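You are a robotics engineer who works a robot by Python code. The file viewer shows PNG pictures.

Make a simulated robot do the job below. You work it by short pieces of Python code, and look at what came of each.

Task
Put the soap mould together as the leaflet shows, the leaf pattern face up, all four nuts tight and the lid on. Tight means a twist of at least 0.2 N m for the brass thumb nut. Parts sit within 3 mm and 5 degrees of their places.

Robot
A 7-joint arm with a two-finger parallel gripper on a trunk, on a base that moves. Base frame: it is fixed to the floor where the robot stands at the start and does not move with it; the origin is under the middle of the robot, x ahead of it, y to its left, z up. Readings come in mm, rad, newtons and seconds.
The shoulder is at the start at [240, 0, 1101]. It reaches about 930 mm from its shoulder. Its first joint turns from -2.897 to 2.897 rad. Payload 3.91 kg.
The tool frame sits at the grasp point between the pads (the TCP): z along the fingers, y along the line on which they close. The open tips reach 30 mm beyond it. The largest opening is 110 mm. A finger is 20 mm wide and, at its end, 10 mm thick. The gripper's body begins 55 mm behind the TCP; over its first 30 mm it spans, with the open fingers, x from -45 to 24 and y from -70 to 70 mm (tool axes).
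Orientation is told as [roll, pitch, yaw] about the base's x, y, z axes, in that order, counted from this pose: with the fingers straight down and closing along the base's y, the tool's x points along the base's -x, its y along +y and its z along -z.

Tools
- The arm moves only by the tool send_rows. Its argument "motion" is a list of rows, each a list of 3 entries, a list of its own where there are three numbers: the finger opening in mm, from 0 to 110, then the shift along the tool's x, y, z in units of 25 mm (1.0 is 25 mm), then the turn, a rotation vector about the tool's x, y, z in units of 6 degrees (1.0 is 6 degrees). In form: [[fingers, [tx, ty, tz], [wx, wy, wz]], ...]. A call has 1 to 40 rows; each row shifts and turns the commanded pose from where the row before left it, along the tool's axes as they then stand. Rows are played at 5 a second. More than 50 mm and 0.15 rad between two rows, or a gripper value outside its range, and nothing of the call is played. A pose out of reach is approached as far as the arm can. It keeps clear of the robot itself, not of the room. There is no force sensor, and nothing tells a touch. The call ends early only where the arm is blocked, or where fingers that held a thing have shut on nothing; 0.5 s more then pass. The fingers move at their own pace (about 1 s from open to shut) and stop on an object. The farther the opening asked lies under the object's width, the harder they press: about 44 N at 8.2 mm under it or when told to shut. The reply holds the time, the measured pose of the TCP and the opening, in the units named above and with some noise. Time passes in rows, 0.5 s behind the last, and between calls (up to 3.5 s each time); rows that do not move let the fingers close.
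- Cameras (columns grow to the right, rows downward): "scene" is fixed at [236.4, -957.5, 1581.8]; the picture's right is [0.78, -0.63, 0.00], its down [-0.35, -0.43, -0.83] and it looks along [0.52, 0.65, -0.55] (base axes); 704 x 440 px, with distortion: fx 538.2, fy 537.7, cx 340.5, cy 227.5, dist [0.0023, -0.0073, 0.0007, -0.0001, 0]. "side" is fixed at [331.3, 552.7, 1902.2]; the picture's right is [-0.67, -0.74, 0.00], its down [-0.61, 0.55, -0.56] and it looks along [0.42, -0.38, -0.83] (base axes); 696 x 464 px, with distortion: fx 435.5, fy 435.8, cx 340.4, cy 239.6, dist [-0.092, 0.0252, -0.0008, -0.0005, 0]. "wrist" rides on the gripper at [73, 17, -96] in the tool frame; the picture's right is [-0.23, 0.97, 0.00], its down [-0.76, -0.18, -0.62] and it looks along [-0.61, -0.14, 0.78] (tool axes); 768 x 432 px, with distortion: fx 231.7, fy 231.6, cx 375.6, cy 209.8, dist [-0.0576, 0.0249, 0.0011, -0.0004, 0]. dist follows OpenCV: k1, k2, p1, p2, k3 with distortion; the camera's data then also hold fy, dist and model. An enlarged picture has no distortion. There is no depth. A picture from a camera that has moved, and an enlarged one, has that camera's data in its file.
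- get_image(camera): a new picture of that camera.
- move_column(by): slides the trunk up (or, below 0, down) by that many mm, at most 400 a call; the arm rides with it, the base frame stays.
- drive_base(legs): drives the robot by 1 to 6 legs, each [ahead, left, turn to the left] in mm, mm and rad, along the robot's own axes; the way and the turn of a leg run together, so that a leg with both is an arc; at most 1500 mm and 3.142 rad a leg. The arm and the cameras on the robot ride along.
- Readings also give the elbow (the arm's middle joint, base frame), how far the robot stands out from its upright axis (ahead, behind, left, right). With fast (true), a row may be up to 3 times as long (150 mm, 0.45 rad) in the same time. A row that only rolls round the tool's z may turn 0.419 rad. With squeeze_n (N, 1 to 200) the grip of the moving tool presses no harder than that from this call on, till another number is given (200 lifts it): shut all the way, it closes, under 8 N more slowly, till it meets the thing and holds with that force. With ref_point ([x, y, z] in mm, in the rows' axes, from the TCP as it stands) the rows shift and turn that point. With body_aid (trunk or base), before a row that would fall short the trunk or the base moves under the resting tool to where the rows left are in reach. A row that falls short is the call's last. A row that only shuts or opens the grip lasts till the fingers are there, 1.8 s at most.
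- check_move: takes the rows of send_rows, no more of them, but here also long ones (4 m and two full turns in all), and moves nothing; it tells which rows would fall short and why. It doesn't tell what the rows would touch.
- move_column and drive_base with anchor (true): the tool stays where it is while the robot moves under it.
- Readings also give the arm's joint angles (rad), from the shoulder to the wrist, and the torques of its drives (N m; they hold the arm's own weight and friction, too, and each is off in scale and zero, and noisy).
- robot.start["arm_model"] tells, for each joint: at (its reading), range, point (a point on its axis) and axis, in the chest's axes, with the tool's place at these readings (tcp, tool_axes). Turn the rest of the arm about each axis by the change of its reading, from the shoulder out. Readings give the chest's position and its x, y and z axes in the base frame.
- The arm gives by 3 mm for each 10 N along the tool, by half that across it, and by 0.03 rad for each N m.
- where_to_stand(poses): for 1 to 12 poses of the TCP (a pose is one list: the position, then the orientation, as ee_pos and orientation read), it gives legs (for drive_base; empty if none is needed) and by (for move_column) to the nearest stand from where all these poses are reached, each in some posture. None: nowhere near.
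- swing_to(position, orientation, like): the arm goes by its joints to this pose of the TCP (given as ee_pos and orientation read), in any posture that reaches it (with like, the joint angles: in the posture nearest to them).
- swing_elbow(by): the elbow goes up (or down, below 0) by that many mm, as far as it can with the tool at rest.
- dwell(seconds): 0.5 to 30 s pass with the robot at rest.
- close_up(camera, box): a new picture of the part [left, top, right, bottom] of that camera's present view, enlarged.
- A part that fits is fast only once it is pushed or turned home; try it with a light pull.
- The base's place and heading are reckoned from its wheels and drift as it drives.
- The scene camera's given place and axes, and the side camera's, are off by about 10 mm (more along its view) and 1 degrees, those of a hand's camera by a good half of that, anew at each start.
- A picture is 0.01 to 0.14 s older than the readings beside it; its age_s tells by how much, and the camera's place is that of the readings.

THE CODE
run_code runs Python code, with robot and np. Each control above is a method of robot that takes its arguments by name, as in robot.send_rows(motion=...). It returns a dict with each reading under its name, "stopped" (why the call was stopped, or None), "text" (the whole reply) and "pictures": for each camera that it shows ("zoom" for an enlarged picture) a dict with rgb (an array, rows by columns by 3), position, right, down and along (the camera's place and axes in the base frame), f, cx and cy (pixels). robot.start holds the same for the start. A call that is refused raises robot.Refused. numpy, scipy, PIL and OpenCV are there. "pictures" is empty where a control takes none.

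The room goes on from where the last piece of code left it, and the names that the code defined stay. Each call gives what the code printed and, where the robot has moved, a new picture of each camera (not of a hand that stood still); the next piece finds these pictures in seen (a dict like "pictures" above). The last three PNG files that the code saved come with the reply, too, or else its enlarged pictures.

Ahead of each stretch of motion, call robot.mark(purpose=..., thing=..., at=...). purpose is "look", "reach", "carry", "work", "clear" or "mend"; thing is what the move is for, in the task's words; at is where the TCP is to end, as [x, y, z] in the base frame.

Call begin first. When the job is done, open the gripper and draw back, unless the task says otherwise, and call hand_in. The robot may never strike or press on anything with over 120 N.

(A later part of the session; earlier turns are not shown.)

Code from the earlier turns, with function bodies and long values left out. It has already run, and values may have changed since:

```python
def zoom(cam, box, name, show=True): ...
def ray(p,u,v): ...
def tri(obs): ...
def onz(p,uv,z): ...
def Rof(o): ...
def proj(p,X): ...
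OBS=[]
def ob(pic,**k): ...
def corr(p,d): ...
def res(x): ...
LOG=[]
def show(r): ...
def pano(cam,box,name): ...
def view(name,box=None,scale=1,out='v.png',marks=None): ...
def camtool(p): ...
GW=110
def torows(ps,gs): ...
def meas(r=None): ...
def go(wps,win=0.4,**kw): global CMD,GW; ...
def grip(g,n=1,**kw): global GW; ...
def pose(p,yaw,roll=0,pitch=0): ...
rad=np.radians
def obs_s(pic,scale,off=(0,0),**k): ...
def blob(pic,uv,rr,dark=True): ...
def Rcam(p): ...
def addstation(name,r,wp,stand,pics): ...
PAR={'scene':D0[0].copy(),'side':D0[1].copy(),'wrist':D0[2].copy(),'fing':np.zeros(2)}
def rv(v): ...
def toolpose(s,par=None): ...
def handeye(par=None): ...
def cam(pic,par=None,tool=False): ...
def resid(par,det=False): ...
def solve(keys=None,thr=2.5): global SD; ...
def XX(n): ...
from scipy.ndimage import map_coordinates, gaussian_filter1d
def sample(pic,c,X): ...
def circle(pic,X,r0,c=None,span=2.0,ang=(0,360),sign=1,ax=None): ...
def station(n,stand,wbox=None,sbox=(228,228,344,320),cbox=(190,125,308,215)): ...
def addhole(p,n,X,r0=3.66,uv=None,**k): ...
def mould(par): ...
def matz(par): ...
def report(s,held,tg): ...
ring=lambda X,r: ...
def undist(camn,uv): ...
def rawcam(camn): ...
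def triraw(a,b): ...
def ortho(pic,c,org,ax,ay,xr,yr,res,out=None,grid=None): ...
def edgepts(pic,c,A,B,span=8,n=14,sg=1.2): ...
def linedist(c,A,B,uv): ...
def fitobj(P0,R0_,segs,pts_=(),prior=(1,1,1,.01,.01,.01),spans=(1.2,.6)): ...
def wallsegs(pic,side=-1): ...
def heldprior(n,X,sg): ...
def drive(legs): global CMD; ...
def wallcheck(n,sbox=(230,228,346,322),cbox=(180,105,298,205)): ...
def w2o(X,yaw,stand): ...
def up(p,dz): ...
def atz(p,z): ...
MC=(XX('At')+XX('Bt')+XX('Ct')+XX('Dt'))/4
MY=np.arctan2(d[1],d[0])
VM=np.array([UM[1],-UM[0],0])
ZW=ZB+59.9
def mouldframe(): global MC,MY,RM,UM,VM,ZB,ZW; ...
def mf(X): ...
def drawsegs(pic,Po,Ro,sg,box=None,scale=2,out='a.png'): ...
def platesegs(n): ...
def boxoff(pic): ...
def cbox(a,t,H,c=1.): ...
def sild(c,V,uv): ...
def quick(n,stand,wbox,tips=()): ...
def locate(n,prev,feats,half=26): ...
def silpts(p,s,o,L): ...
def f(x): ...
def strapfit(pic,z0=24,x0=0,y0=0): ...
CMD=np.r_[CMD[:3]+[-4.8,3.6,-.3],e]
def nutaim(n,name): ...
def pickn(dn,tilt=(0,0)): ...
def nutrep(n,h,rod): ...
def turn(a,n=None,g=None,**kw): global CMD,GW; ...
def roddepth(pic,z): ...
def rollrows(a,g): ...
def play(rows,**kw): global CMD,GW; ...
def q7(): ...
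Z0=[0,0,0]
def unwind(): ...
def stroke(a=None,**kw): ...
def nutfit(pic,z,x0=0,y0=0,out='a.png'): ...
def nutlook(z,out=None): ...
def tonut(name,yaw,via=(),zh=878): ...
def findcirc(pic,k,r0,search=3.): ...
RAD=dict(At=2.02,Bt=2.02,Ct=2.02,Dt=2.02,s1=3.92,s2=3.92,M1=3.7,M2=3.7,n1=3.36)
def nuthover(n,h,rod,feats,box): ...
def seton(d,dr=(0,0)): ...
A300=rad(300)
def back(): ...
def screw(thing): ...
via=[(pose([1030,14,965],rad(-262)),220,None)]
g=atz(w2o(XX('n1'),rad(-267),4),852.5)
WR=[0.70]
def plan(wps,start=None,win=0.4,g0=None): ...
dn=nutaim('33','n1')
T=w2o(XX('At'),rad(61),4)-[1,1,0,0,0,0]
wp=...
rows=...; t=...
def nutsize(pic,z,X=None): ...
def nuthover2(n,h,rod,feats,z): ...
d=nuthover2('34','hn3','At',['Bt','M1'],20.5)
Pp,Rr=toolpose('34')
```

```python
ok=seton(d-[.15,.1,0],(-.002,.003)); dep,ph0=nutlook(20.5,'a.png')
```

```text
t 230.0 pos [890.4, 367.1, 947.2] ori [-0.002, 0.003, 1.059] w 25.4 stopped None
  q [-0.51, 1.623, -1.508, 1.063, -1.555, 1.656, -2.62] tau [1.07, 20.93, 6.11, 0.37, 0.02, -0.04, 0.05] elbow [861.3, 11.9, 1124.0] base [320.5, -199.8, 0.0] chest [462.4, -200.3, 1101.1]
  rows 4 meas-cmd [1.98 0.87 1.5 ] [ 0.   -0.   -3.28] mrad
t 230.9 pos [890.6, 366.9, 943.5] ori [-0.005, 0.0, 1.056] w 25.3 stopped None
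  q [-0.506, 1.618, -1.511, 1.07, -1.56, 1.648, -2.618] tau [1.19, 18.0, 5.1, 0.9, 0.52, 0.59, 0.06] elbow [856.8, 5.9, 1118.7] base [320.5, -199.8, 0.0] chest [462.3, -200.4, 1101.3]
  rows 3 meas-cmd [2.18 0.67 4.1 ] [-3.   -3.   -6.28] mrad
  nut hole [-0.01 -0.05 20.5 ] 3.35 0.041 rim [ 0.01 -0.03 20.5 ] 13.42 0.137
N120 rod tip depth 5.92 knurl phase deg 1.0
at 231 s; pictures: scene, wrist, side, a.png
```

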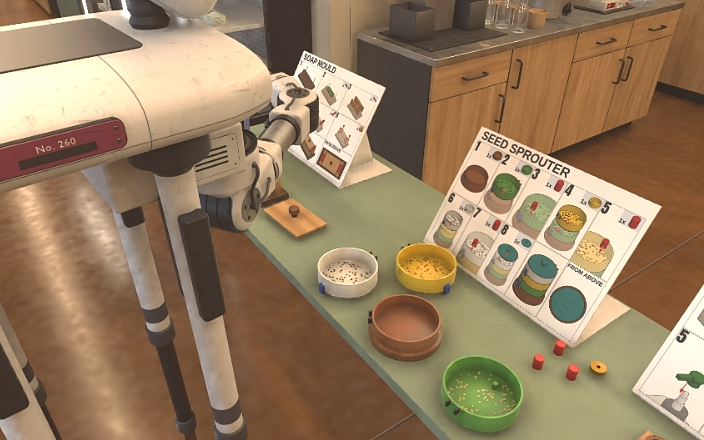

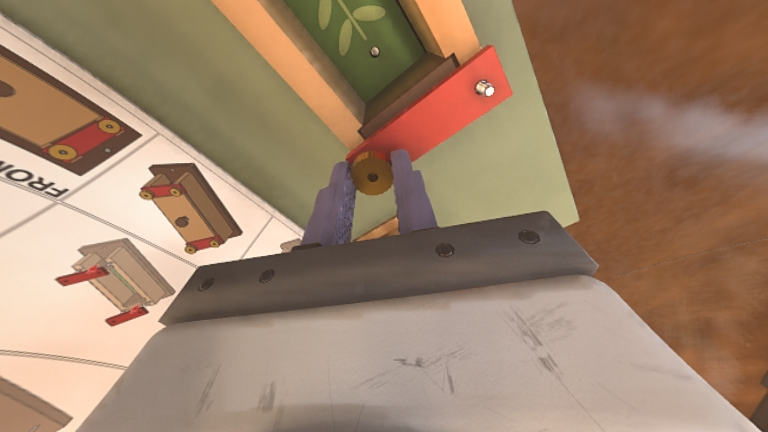

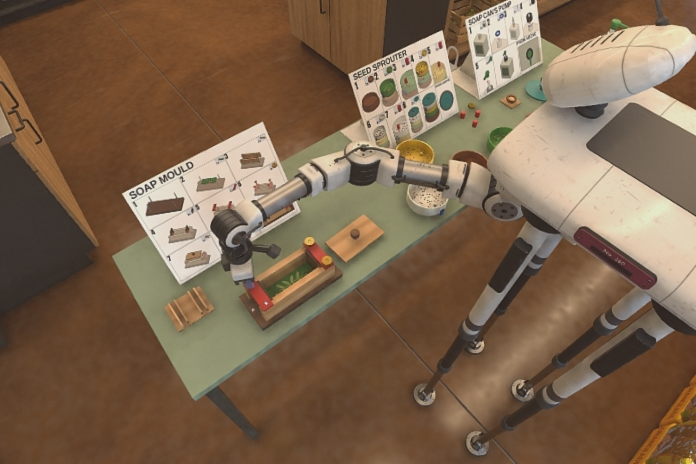

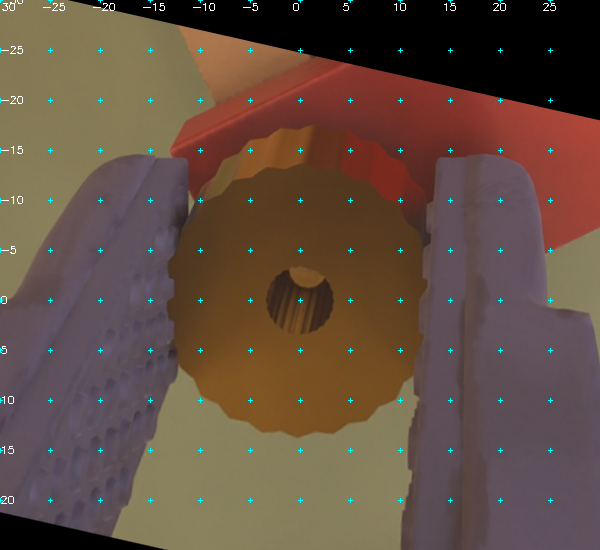

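```python
def back(dz=.7): return [[38,Z0,Z0],[38,[0,0,dz/25],[0,0,-.14/rad(6)]]]+rollrows(-(A300-.14),38)
def screw(thing,z0,last=4.7):
    robot.mark(purpose='work',thing=thing,at=[CMD[0],CMD[1],938])
    play(rollrows(A300,0)); dep,ph=nutlook(z0,'a.png'); assert 4.8<dep<5.45
    for i in range(4):
        play(back()+[[0,Z0,Z0]]+rollrows(A300 if i<3 else last,0)); d2,ph=nutlook(19,'a.png')
        assert .5<dep-d2<1.1; dep=d2
    return ph
ph0=screw('third brass thumb nut',20.5)
```

```text
t 234.1 z 942.7 w 25.2 q7 2.62 tau [-0.22, 19.58, 5.98, 0.17, 0.3, -0.02, 0.05] err [2.68 0.77 3.3 ] [-6.6  -3.23 -6.48] None
  nut hole [-0.28 -0.08 20.5 ] 3.34 0.036 rim [-0.19 -0.13 20.5 ] 13.46 0.162
N121 rod tip depth 5.16 knurl phase deg -2.0
t 242.0 z 941.1 w 25.2 q7 2.621 tau [2.24, 19.53, 5.83, 0.68, 0.43, 0.6, 0.03] err [2.28 0.47 2.4 ] [-6.6  -3.23 -6.48] None
  nut hole [-0.3  -0.08 19.  ] 3.34 0.041 rim [-0.27 -0.25 19.  ] 13.44 0.189
N122 rod tip depth 4.34 knurl phase deg -1.9
t 250.3 z 939.5 w 25.2 q7 2.62 tau [-0.73, 20.96, 6.96, 0.75, 0.79, 0.31, 0.04] err [1.98 0.87 1.5 ] [-4.6   1.77 -2.48] None
  nut hole [-0.55 -0.12 19.  ] 3.36 0.042 rim [-0.56 -0.32 19.  ] 13.5 0.185
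N123 rod tip depth 3.46 knurl phase deg -1.7
t 258.0 z 939.1 w 25.2 q7 2.62 tau [-0.22, 22.04, 7.13, 0.45, 0.22, -0.2, -0.01] err [2.08 0.87 1.8 ] [-3.6   0.77 -6.48] None
  nut hole [-0.35 -0.05 19.  ] 3.36 0.04 rim [-0.38 -0.26 19.  ] 13.45 0.202
N124 rod tip depth 2.58 knurl phase deg -1.9
t 265.6 z 938.3 w 25.2 q7 2.075 tau [0.65, 21.55, 6.63, 0.99, 0.57, 0.27, 0.4] err [ 1.98 -0.32  1.7 ] [-7.02 -0.96  4.53] None
  nut hole [-0.09 -0.13 19.  ] 3.37 0.038 rim [-0.1  -0.19 19.  ] 13.47 0.17
N125 rod tip depth 1.88 knurl phase deg -4.6
at 266 s; pictures: scene, wrist, side, a.png
```

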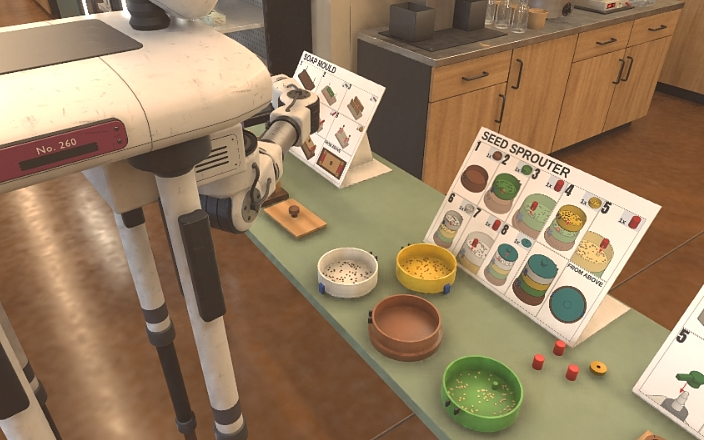

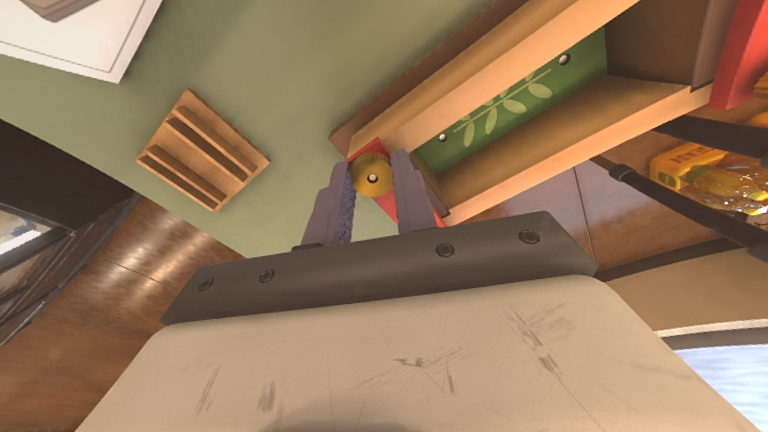

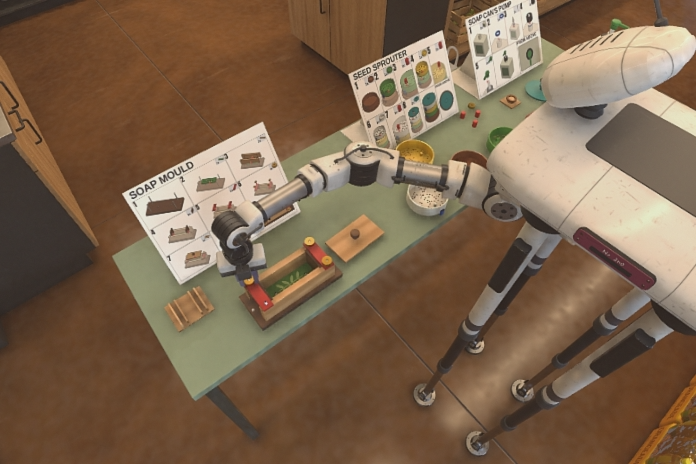

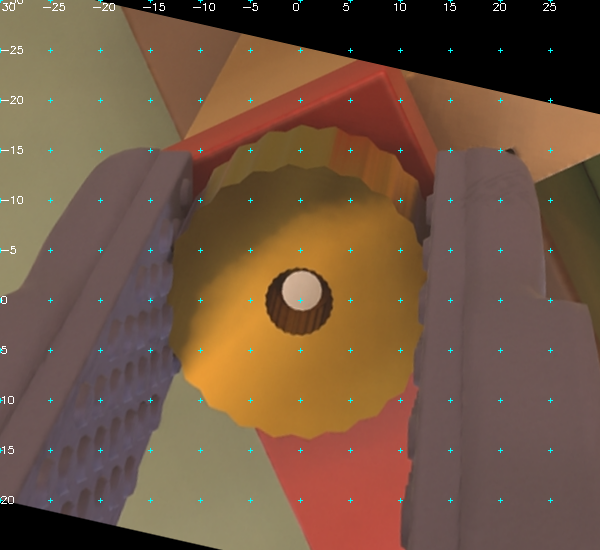

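```python
g=atz(w2o(XX('n4'),rad(-90),4),852.5)
via=[(pose([975,-600,972],rad(-92)),225,None)]
rows,ps=plan([(atz(CMD,975),150,None),*via,(atz(g,945),220,None),(g,130,None)]); t=robot.check_move(motion=rows)['text']; print(len(rows),t); assert 'every row' in t
r=tonut('n4',rad(-90),via,zh=885)
```

```text
32 every row is in reach
t 266.6 z 938.5 w 43.9 q7 2.089 tau [1.41, 20.53, 5.87, -0.67, -0.12, -0.02, -0.08] err [0.78 0.48 1.9 ] [-7.02 -0.96 -4.47] None
t 273.3 pos [995.1, -718.6, 883.6] ori [0.0, 0.003, -1.574] w 43.9 stopped None
  q [1.339, 1.525, -1.525, 0.913, -1.63, 1.581, -1.988] tau [2.84, 21.25, 5.25, 0.45, -0.16, -0.06, -0.01] elbow [681.0, -540.0, 1088.7] base [320.5, -199.8, 0.0] chest [462.7, -198.9, 1101.7]
  rows 31 meas-cmd [ 0.88  0.8  -1.4 ] [ 0.    3.   -0.83] mrad
at 273 s; pictures: scene, wrist, side
```

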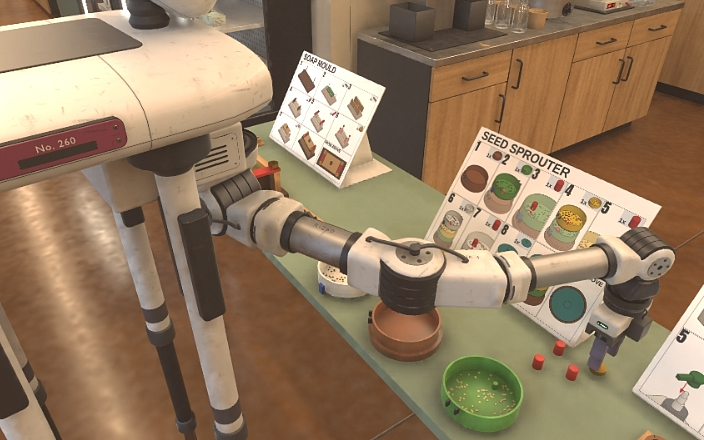

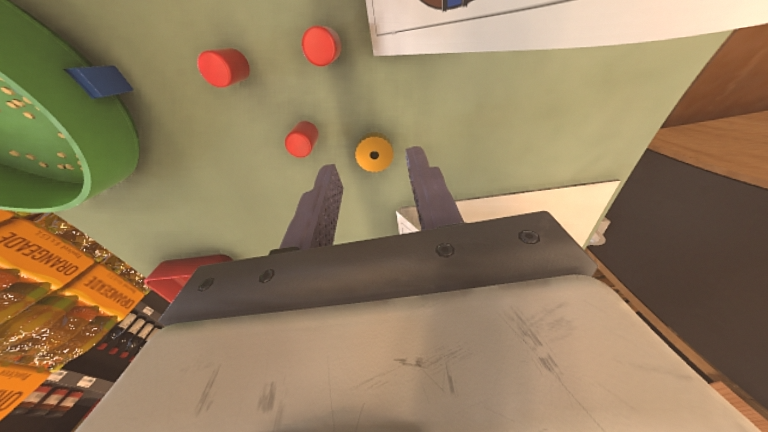

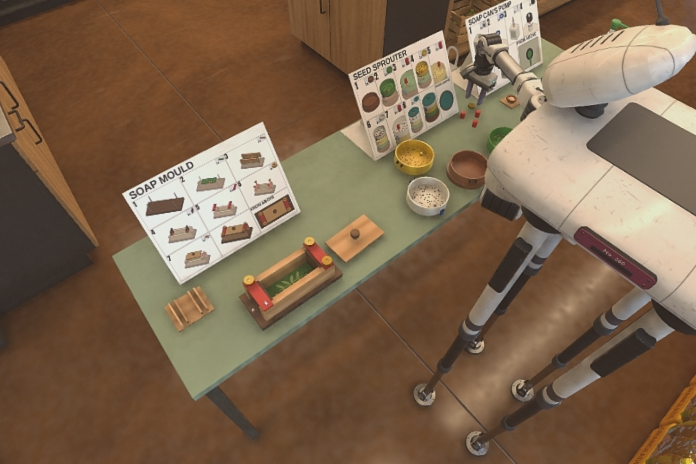

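```python
dn=nutaim('35','n4'); assert np.abs(dn[:2]).max()<4
pickn(dn-[0,0,.3]); zpick=LOG[-1]['ee_pos'][2]-XX('n4')[2]; print(zpick)
T=w2o(XX('Bt'),rad(73),4)-[1.3,1.2,0,0,0,0]+[0,0,0,-.001,.002,0]
robot.mark(purpose='carry',thing='fourth brass thumb nut',at=[T[0],T[1],942])
wp=[(atz(CMD,905),140,None),(pose([982,-650,968],rad(-78)),210,None),(atz(T,984)+[4,-20,0,0,0,0],225,None),(atz(T,970),90,None),(atz(T,953),45,None)]
rows,ps=plan(wp); t=robot.check_move(motion=rows)['text']; print(len(rows),t); assert 'every row' in t
r=go(wp)
```

```text
35 readings differ [-0.82 -0.61  0.59] [-1.8  -1.03 -1.16]
  nut hole [ 0.55  1.   50.46] 3.36 0.032 rim [ 0.54  1.   50.46] 13.48 0.036
pred [ 0.4   0.5  50.46] nut - tcp (world) [  1.03   0.65 -50.46] tilt [0.52 2.1 ]
t 274.6 pos [995.1, -717.8, 854.2] ori [0.0, 0.005, -1.574] w 43.9 stopped None
  q [1.333, 1.487, -1.546, 0.902, -1.648, 1.539, -1.991] tau [2.02, 21.93, 5.49, 0.82, -0.08, 0.03, 0.01] elbow [682.7, -540.0, 1070.9] base [320.5, -199.8, 0.0] chest [462.6, -199.0, 1101.7]
  rows 4 meas-cmd [-0.14  0.95  0.76] [ 0.    5.   -0.83] mrad
t 275.3 pos [995.1, -717.8, 854.1] ori [0.0, 0.003, -1.574] w 25.3 stopped None
  q [1.333, 1.487, -1.546, 0.902, -1.648, 1.539, -1.991] tau [1.57, 21.79, 5.14, 1.18, -0.09, 0.07, -0.05] elbow [682.7, -540.0, 1070.9] base [320.5, -199.8, 0.0] chest [462.7, -199.0, 1101.7]
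  meas-cmd [-0.14  0.95  0.66] [ 0.    3.   -0.83] mrad
20.659660453215793
32 every row is in reach
t 282.1 pos [811.6, 372.2, 954.9] ori [-0.001, -0.001, 1.271] w 25.3 stopped None
  q [-0.525, 1.686, -1.574, 1.251, -1.463, 1.606, -2.63] tau [0.9, 19.81, 6.64, -0.84, -0.17, 0.03, -0.01] elbow [854.3, 14.0, 1145.1] base [320.5, -199.8, 0.0] chest [462.7, -198.9, 1101.6]
  rows 32 meas-cmd [0.62 0.68 1.9 ] [ 0.   -3.   -0.71] mrad
at 282 s; pictures: scene, wrist, side, a.png
```

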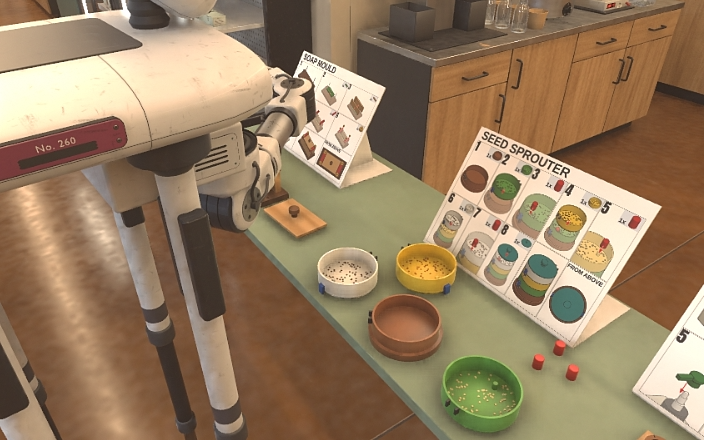

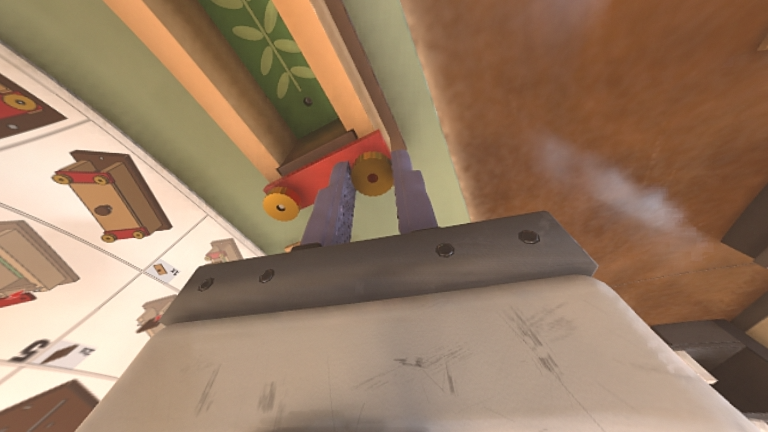

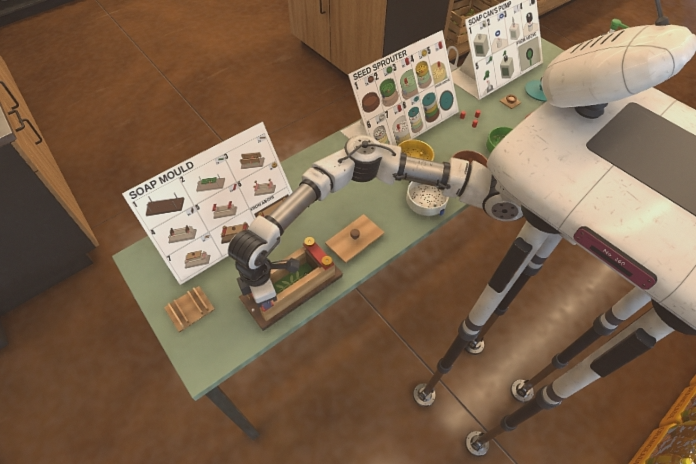

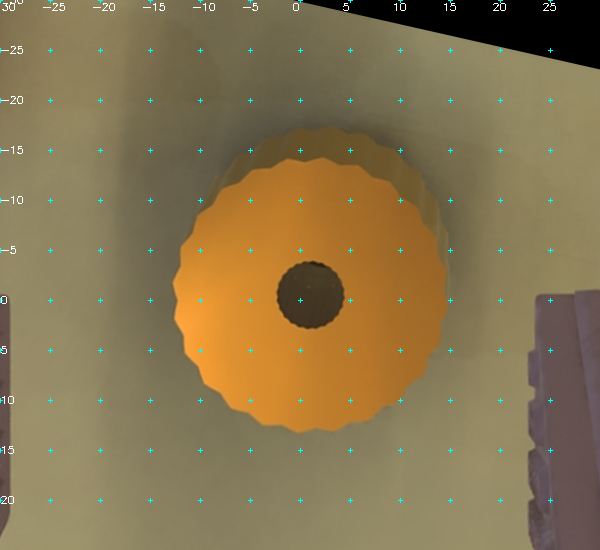

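```python
quick('36',4,[230,0,420,230]); nutsize('W36',20.3)
d=nuthover2('36','hn4','Bt',['At','M1'],20.3)
```

```text
36 readings differ [-1.31  0.4   0.61] [-0.62 -1.66  2.21]
  nut hole [-0.5  -0.17 20.3 ] 3.38 0.038 rim [-0.49 -0.19 20.3 ] 13.55 0.044
W36 20.3 rim 13.639 bore 3.386
  nut hole [-0.5  -0.17 20.3 ] 3.38 0.038 rim [-0.49 -0.19 20.3 ] 13.55 0.044
  W36 At r 1.98 e 0.037 shift [1.08 0.4  0.  ]
  W36 M1 r 3.86 e 0.061 shift [0.37 0.14 0.  ]
chi2 244.3 n 857 p 9
[('hn4', array([ 0., -0.])), ('At', array([ 1.5, -1.1])), ('M1', array([-0.3,  0.1]))]
in hand [-0.5  -0.17 20.3 ] T [-0.19 -0.07 -0.74 -0.24 -0.09  0.35] tool [809.24 371.25 954.46] rod tip - nut bottom [ 1.14 -0.04 -2.91] tilt [2.17 0.12]
at 282 s; pictures: a.png
```

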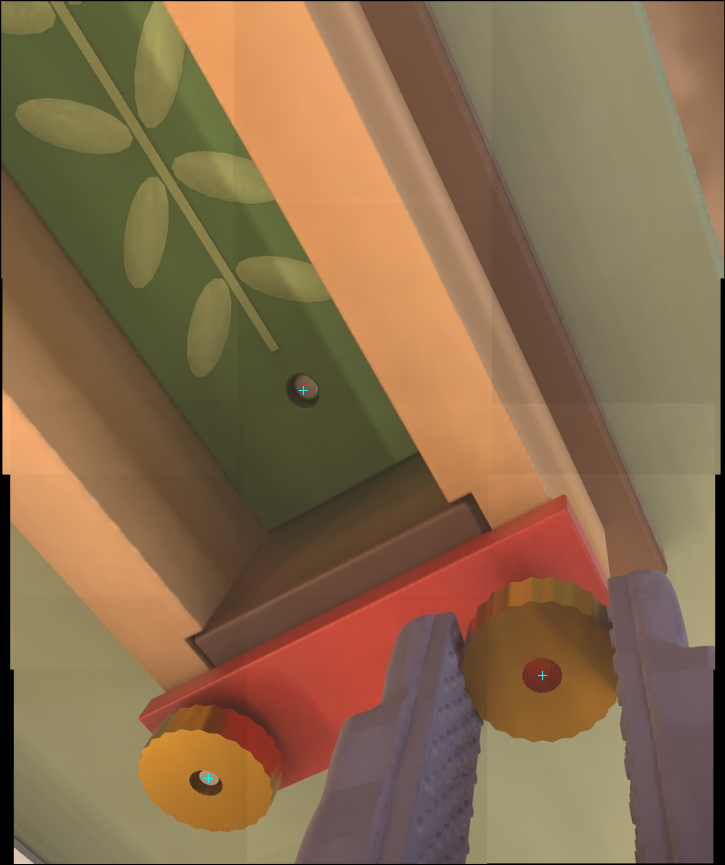

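```python
for a,b in (((484,76),(472,493)),((147,360),(185,638))):
    print(mf(onz(cam('W34'),(np.array(a)+.5)/.6-.5,ZW+.3)),mf(onz(cam('W36'),(np.array(b)+.5)/.6-.5,ZW+.3)))
hn,b=nutfit('W36',19.5,out=None); PAR['Hhn4']=hn; d=nutrep('36','hn4','Bt')
```

```text
[-35.74  74.62   0.3 ] [-35.88  74.79   0.3 ]
[34.76 74.58  0.3 ] [34.76 74.64  0.3 ]
  nut hole [-0.04 -0.05 19.5 ] 3.36 0.038 rim [-0.04 -0.08 19.5 ] 13.46 0.044
in hand [-0.04 -0.05 19.5 ] T [-0.19 -0.07 -0.74 -0.24 -0.09  0.35] tool [809.24 371.25 954.46] rod tip - nut bottom [ 1.39  0.37 -3.71] tilt [2.17 0.12]
at 282 s; pictures: none, as the robot has not moved
```

```python
ok=seton(d-[.15,.05,0]); dep,ph0=nutlook(19.5,'a.png')
```

```text
t 283.1 pos [813.3, 372.2, 947.6] ori [-0.001, -0.001, 1.271] w 25.3 stopped None
  q [-0.527, 1.677, -1.581, 1.248, -1.468, 1.597, -2.634] tau [2.24, 19.44, 6.37, -0.05, -0.16, -0.04, 0.06] elbow [852.4, 13.8, 1138.3] base [320.5, -199.8, 0.0] chest [462.7, -198.9, 1101.6]
  rows 4 meas-cmd [1.09 0.35 2.31] [ 0.   -3.   -0.71] mrad
t 283.8 pos [812.7, 370.8, 942.8] ori [-0.001, 0.001, 1.271] w 25.3 stopped None
  q [-0.525, 1.67, -1.585, 1.25, -1.471, 1.592, -2.634] tau [1.85, 17.75, 5.19, -0.66, -0.36, -0.05, 0.03] elbow [852.1, 14.8, 1136.6] base [320.5, -199.8, 0.0] chest [462.5, -199.1, 1101.7]
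  rows 3 meas-cmd [ 0.49 -1.05  3.81] [ 0.   -1.   -0.71] mrad
  nut hole [ 0.11 -0.06 19.5 ] 3.35 0.051 rim [ 0.1  -0.08 19.5 ] 13.42 0.057
N126 rod tip depth 5.88 knurl phase deg 4.8
at 284 s; pictures: scene, wrist, side, a.png
```

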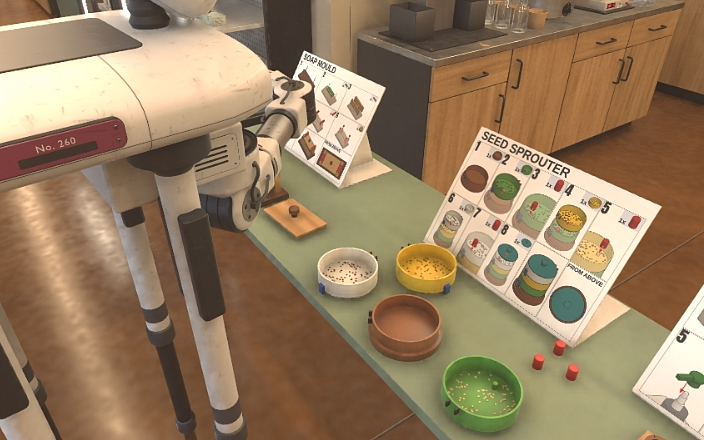

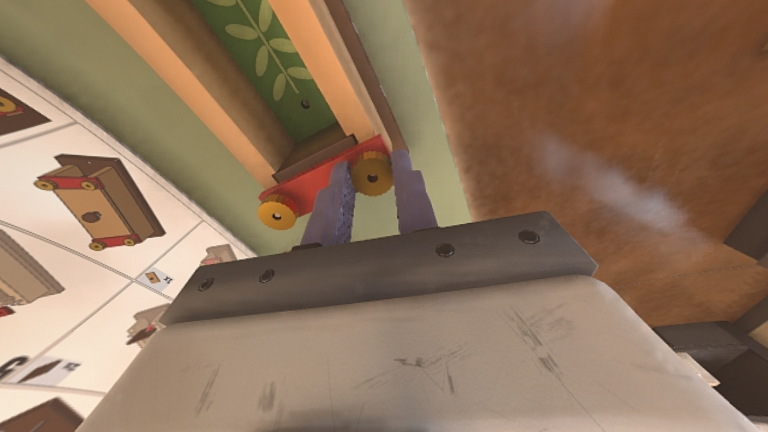

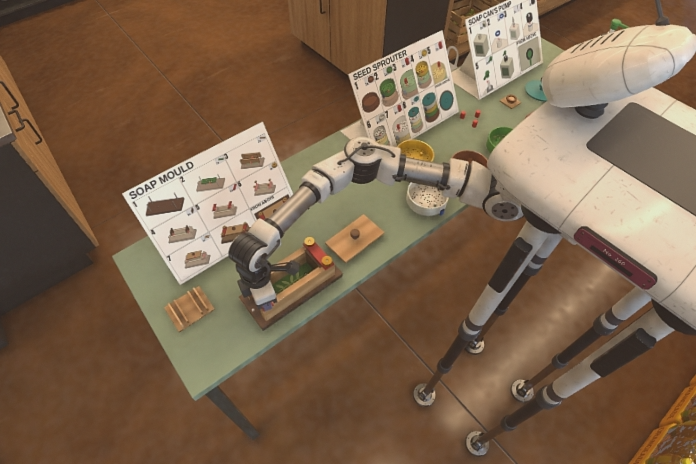

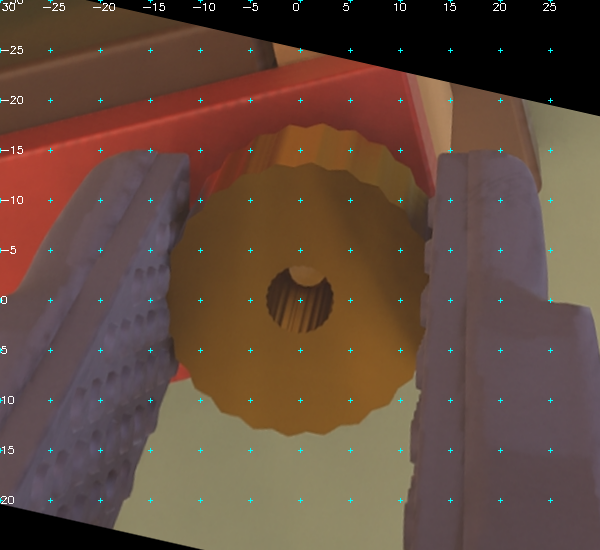

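```python
ph0=screw('fourth brass thumb nut',19.5)
```

```text
t 287.1 z 941.4 w 25.3 q7 2.578 tau [0.97, 18.87, 5.61, -1.11, 0.18, -0.03, -0.01] err [0.39 0.15 2.41] [-3.23  0.13 -2.91] None
  nut hole [ 0.08 -0.05 19.5 ] 3.33 0.041 rim [ 0.1  -0.07 19.5 ] 13.42 0.122
N127 rod tip depth 5.14 knurl phase deg 4.7
t 295.1 z 939.5 w 25.3 q7 2.578 tau [3.32, 20.68, 6.19, -2.03, -0.39, 0.39, -0.02] err [-0.41  1.56  1.21] [-1.23 -5.87 -2.91] None
  nut hole [ 0.28 -0.17 19.  ] 3.37 0.04 rim [ 0.27 -0.2  19.  ] 13.49 0.044
N128 rod tip depth 4.3 knurl phase deg 5.0
t 303.1 z 938.7 w 25.3 q7 2.58 tau [1.4, 19.32, 6.33, -1.63, 0.15, -0.05, 0.05] err [1.49 0.56 1.11] [-0.23  0.13 -0.91] None
  nut hole [-0.13 -0.13 19.  ] 3.36 0.039 rim [-0.13 -0.15 19.  ] 13.48 0.096
N129 rod tip depth 3.44 knurl phase deg 4.9
t 310.8 z 937.9 w 25.6 q7 2.58 tau [3.77, 22.18, 7.04, -2.34, -0.35, 0.14, 0.0] err [0.19 0.26 1.01] [-4.23 -2.87 -0.91] None
  nut hole [-0.06 -0.27 19.  ] 3.39 0.04 rim [-0.08 -0.3  19.  ] 13.57 0.11
N130 rod tip depth 2.58 knurl phase deg 4.3
t 318.8 z 936.1 w 25.1 q7 2.044 tau [0.34, 22.17, 7.91, -1.2, -0.14, -0.39, 0.25] err [ 0.89  0.06 -0.09] [-2.01  1.02  3.1 ] None
  nut hole [-0.92 -0.21 19.  ] 3.4 0.034 rim [-0.91 -0.25 19.  ] 13.67 0.161
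N131 rod tip depth 1.86 knurl phase deg -3.6
at 319 s; pictures: scene, wrist, side, a.png
```

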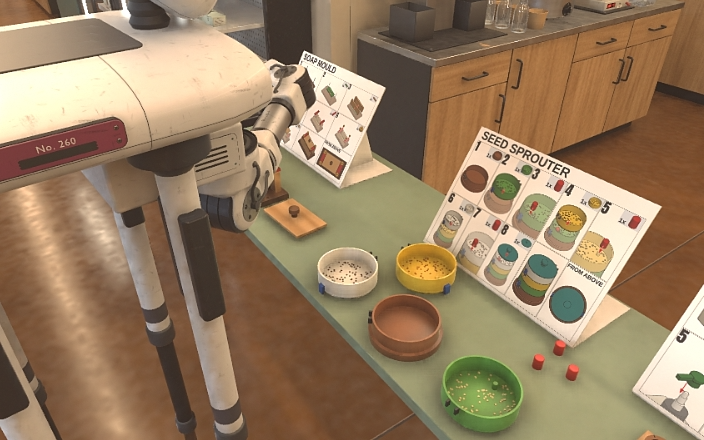

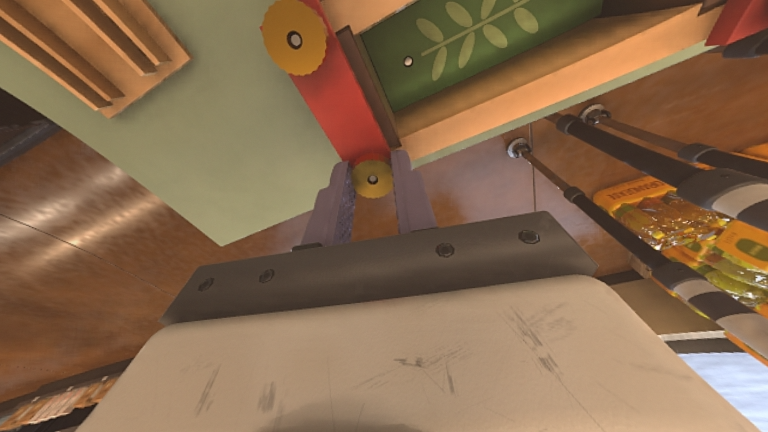

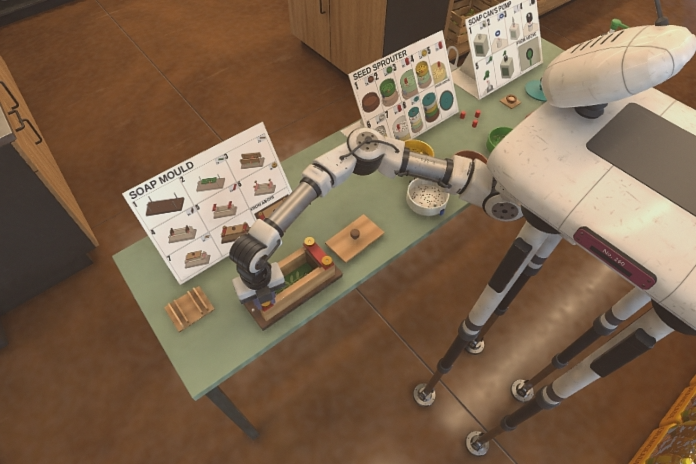

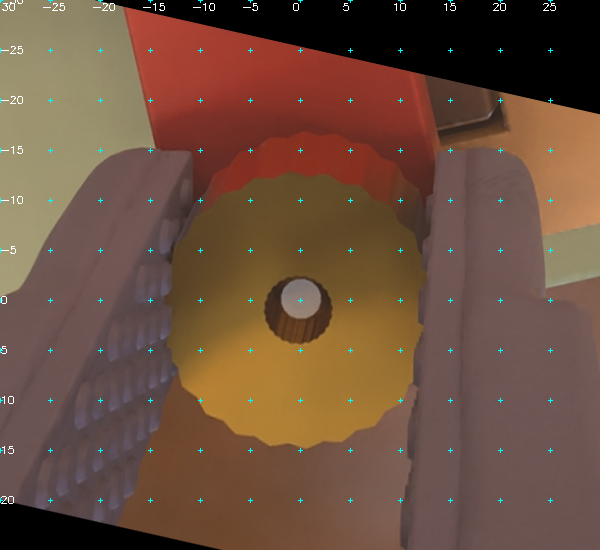

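```python
r=play(rollrows(.14,0)); dep,ph=nutlook(17.5,'a.png')
if r['joint torques'][6]<.33 and (meas()-CMD)[5]<.009: r=play(rollrows(.09,0)); dep,ph=nutlook(17.5,'a.png')
```

```text
t 319.4 z 936.1 w 25.2 q7 2.175 tau [1.19, 22.74, 8.18, -2.58, 0.11, -0.08, 0.28] err [ 0.69  0.16 -0.09] [-2.86 -0.25 12.1 ] None
  nut hole [ 0.25  0.02 17.5 ] 3.35 0.039 rim [ 0.22 -0.   17.5 ] 13.37 0.061
N132 rod tip depth 1.88 knurl phase deg -5.3
at 319 s; pictures: scene, wrist, side, a.png
```

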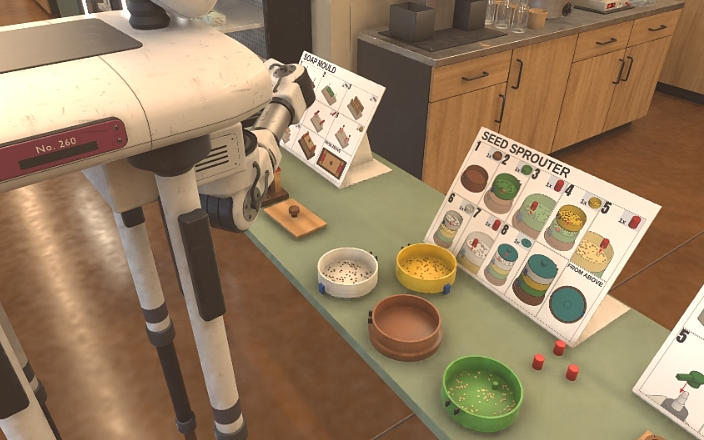

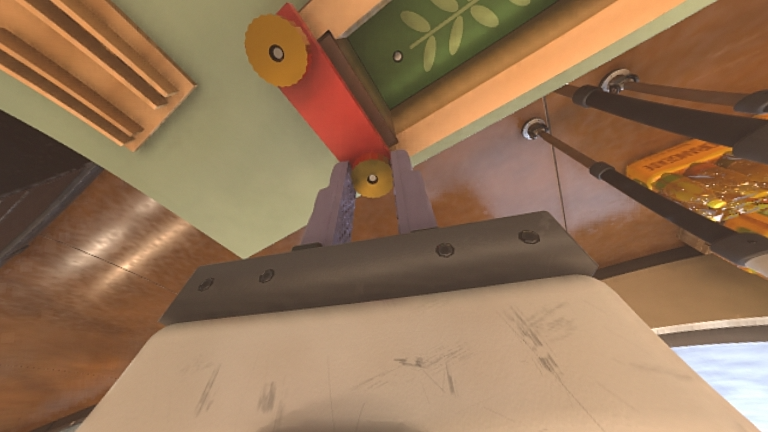

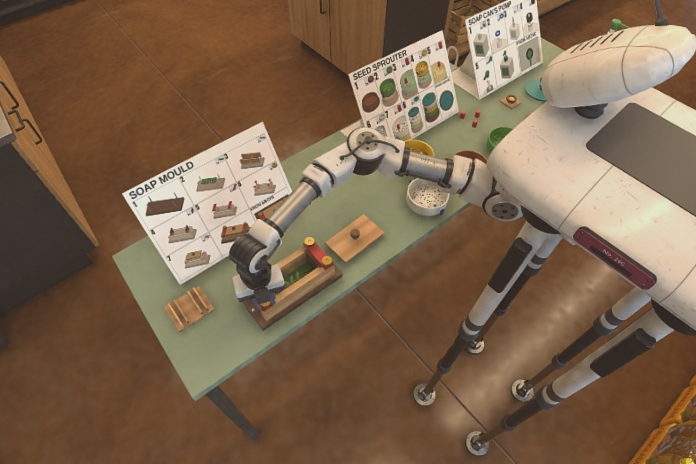

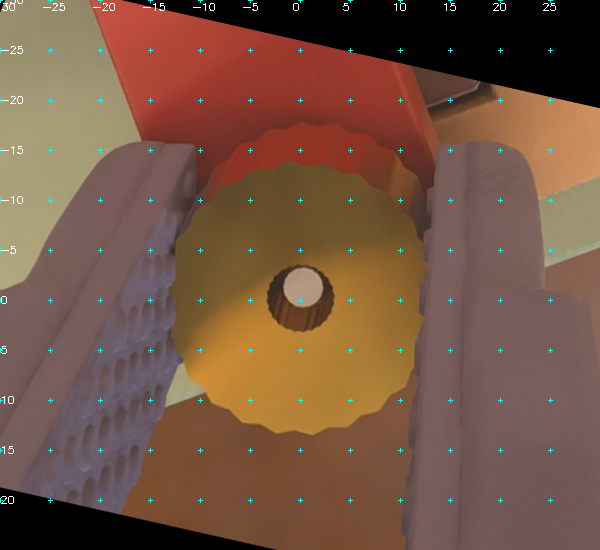

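```python
pano('scene',[240,180,358,254],'CL'); pano('side',[300,195,416,272],'SL')
L=np.array([XX(n) for n in ('l1','l2','l3','l4')]); LC=L.mean(0); print(L,LC,XX('kn'))
_=ortho('SL',cam('SL'),LC,[0,1,0],[1,0,0],(-95,95),(-60,60),.2,'a.png',10)
_=ortho('W22',cam('W22'),LC,[0,1,0],[1,0,0],(-95,95),(-60,60),.2,'b.png',10)
view('CL',box=[130,90,540,380],scale=2.5,out='c.png')
```

```text
[[889.49 109.47 832.52]
 [890.55 -48.11 832.55]
 [800.38 -47.48 832.52]
 [800.93 111.47 832.48]] [845.34  31.34 832.52] [844.75  31.71 859.14]
at 319 s; pictures: a.png, b.png, c.png
```

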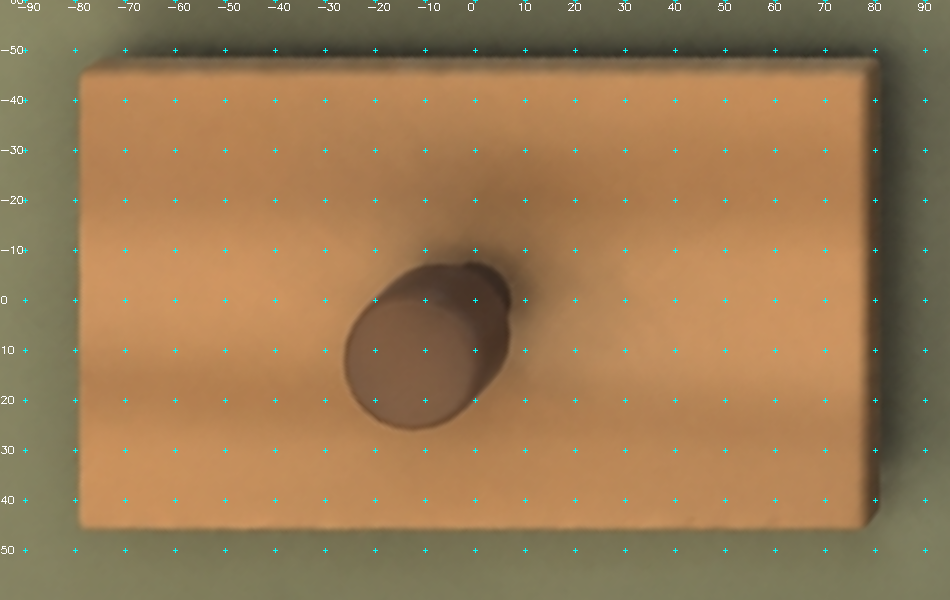

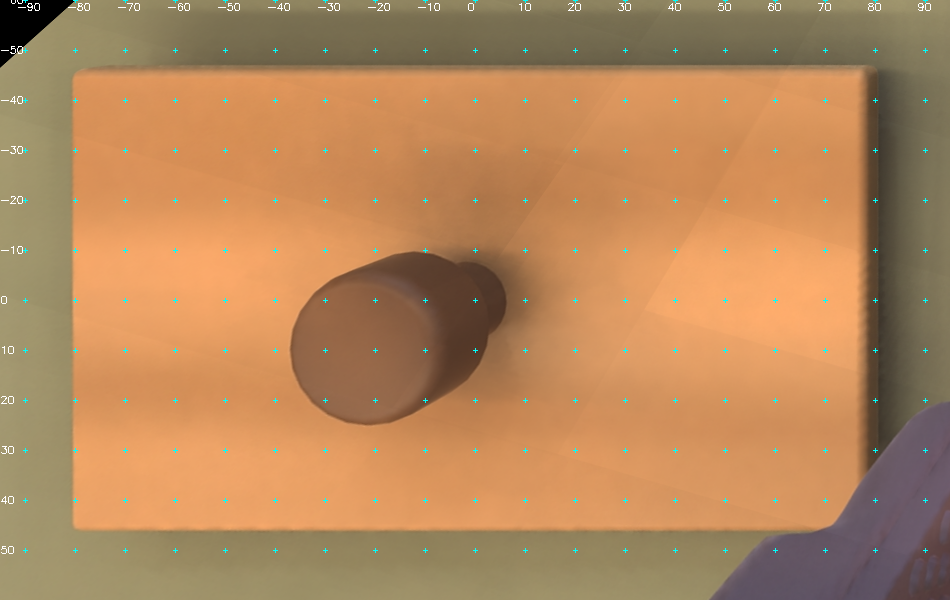

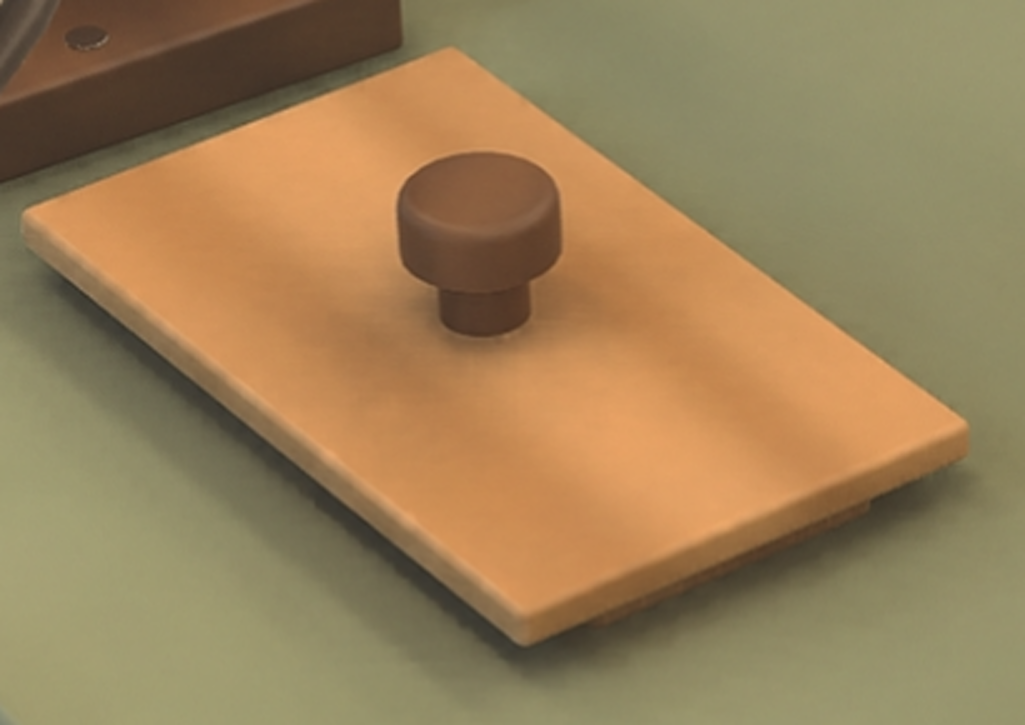

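```python
LC=np.array([845.0,31.0,833.2]); g=atz(w2o(LC,rad(-180),4),872.5)-[1,.8,0,0,0,0]
robot.mark(purpose='clear',thing='fourth brass thumb nut',at=[CMD[0],CMD[1],975])
play([[46,Z0,Z0]])
robot.mark(purpose='reach',thing='lid',at=g[:3].tolist())
r=go([(atz(CMD,978),150,None),(atz(g,972)+[-3,25,0,0,0,0],220,None),(atz(g,930),160,None),(up(g,15),120,None),(g,60,None)])
```

```text
t 320.7 z 938.8 w 45.9 q7 2.182 tau [1.18, 19.37, 6.46, -1.35, -0.16, 0.06, 0.02] err [0.49 0.66 2.61] [0.14 0.75 1.1 ] None
t 324.2 pos [845.4, 31.4, 873.5] ori [-0.008, 0.002, 3.142] w 45.9 stopped None
  q [0.44, 1.772, -1.74, 2.281, -1.529, 1.306, 1.824] tau [2.32, 12.66, 5.47, -0.17, -0.06, 0.0, 0.09] elbow [898.0, -315.0, 1167.3] base [320.5, -199.8, 0.0] chest [461.6, -198.7, 1102.4]
  rows 16 meas-cmd [0.7  0.21 1.  ] [-8.    2.    2.78] mrad
at 324 s; pictures: scene, wrist, side
```

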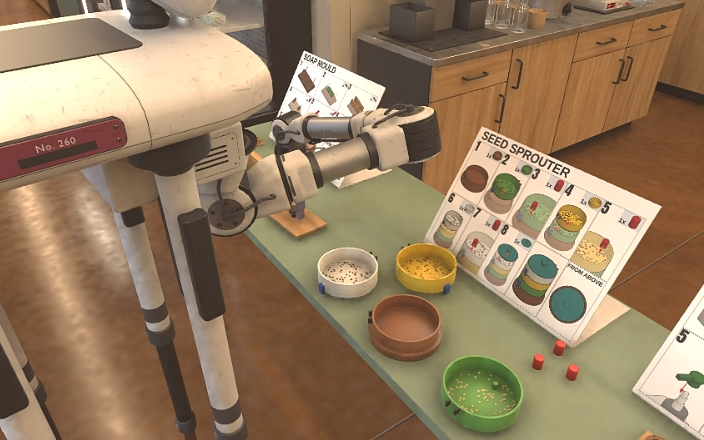

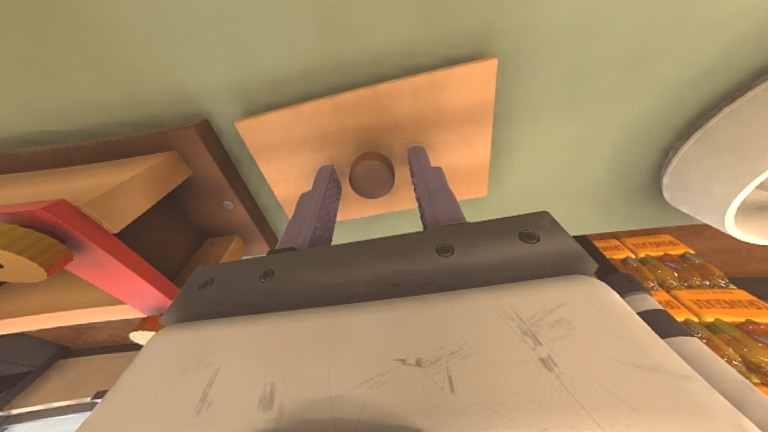

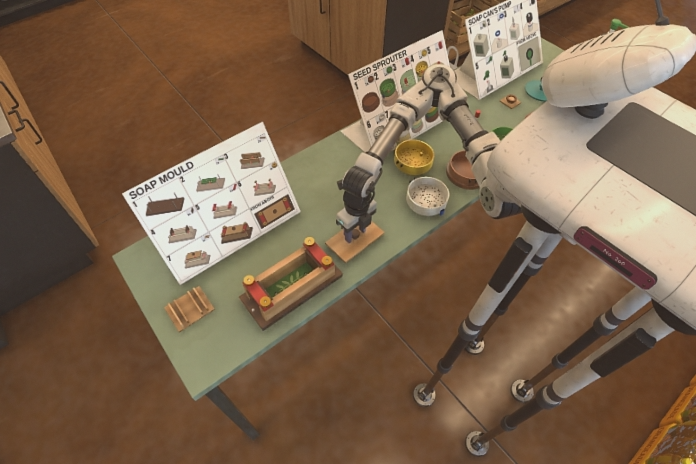

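```python
quick('37',4,[190,40,560,250]); Pp,Rr=toolpose('37'); print(Rr.T@(LC-Pp))
ct=cam('W37',tool=True); _=ortho('W37',ct,[0,0,Pp[2]-859.2],[0,1,0],[-1,0,0],(-35,35),(-30,25),.12,'a.png',5); _=ortho('W37',ct,[0,0,Pp[2]-833.2],[0,1,0],[-1,0,0],(-95,95),(-60,60),.2,'b.png',10)
```

```text
37 readings differ [-2.83  0.36 -0.11] [-1.18  0.24 -0.52]
[ 1.64 -0.12 40.25]
at 324 s; pictures: a.png, b.png
```

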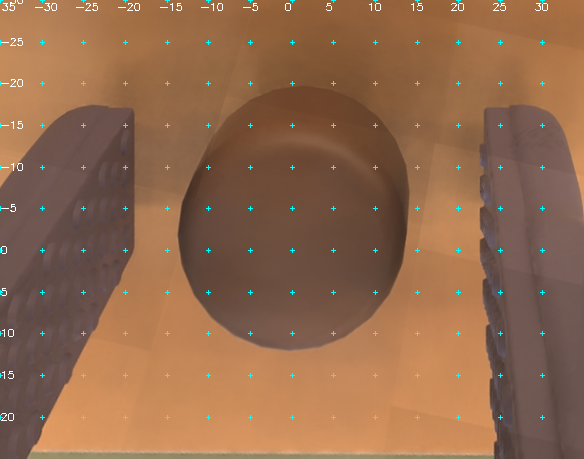

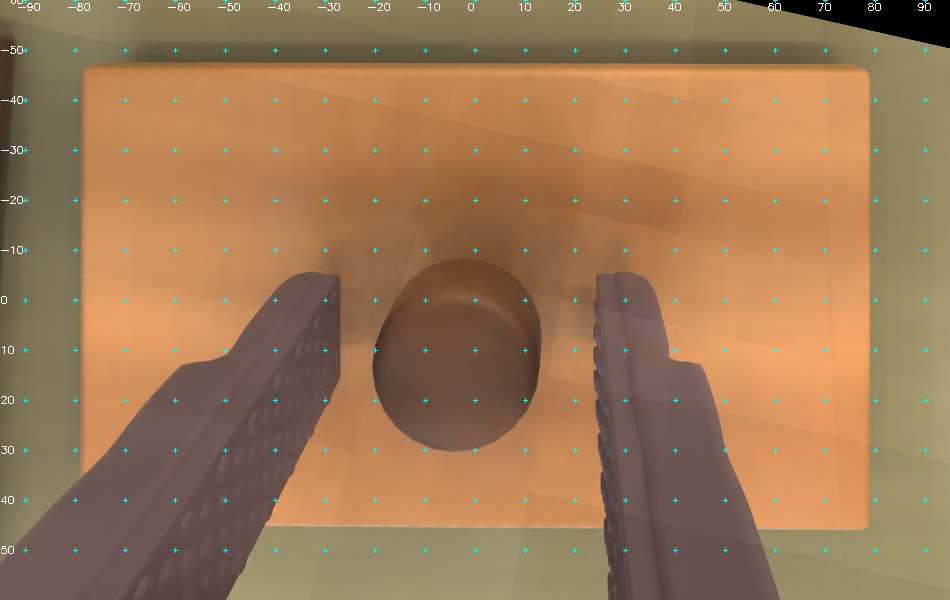

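```python
r=grip(0); assert 22<r['gripper_width']<29
T=w2o(MC-.8*VM,MY-np.pi/2-np.pi,4)-[.3,.5,0,0,0,0]
robot.mark(purpose='carry',thing='lid',at=[T[0],T[1],943])
r=go([(atz(CMD,965),170,None),(atz(CMD,998)+[0,45,0,0,0,-.012],180,None),(atz(T,998)-[0,8,0,0,0,0],190,None),(atz(T,990),70,None),(atz(T,971),50,None)])
```

```text
t 325.0 pos [845.4, 31.3, 873.6] ori [-0.008, 0.002, 3.142] w 26.5 stopped None
  q [0.44, 1.773, -1.74, 2.281, -1.529, 1.306, 1.826] tau [1.85, 12.64, 5.92, -0.03, -0.1, -0.03, -0.05] elbow [898.0, -315.0, 1167.3] base [320.5, -199.8, 0.0] chest [461.6, -198.8, 1102.4]
  meas-cmd [0.7  0.11 1.1 ] [-8.    2.    2.78] mrad
t 328.3 pos [845.5, 273.1, 972.4] ori [0.001, 0.0, 3.076] w 26.5 stopped None
  q [-0.229, 1.862, -1.663, 1.587, -1.281, 1.477, 1.857] tau [1.74, 17.29, 7.32, -1.93, -0.17, 0.05, 0.0] elbow [889.9, -84.2, 1203.3] base [320.5, -199.8, 0.0] chest [461.7, -197.8, 1101.0]
  rows 15 meas-cmd [1.54 0.13 1.4 ] [ 1.    0.   -2.77] mrad
at 328 s; pictures: scene, wrist, side
```

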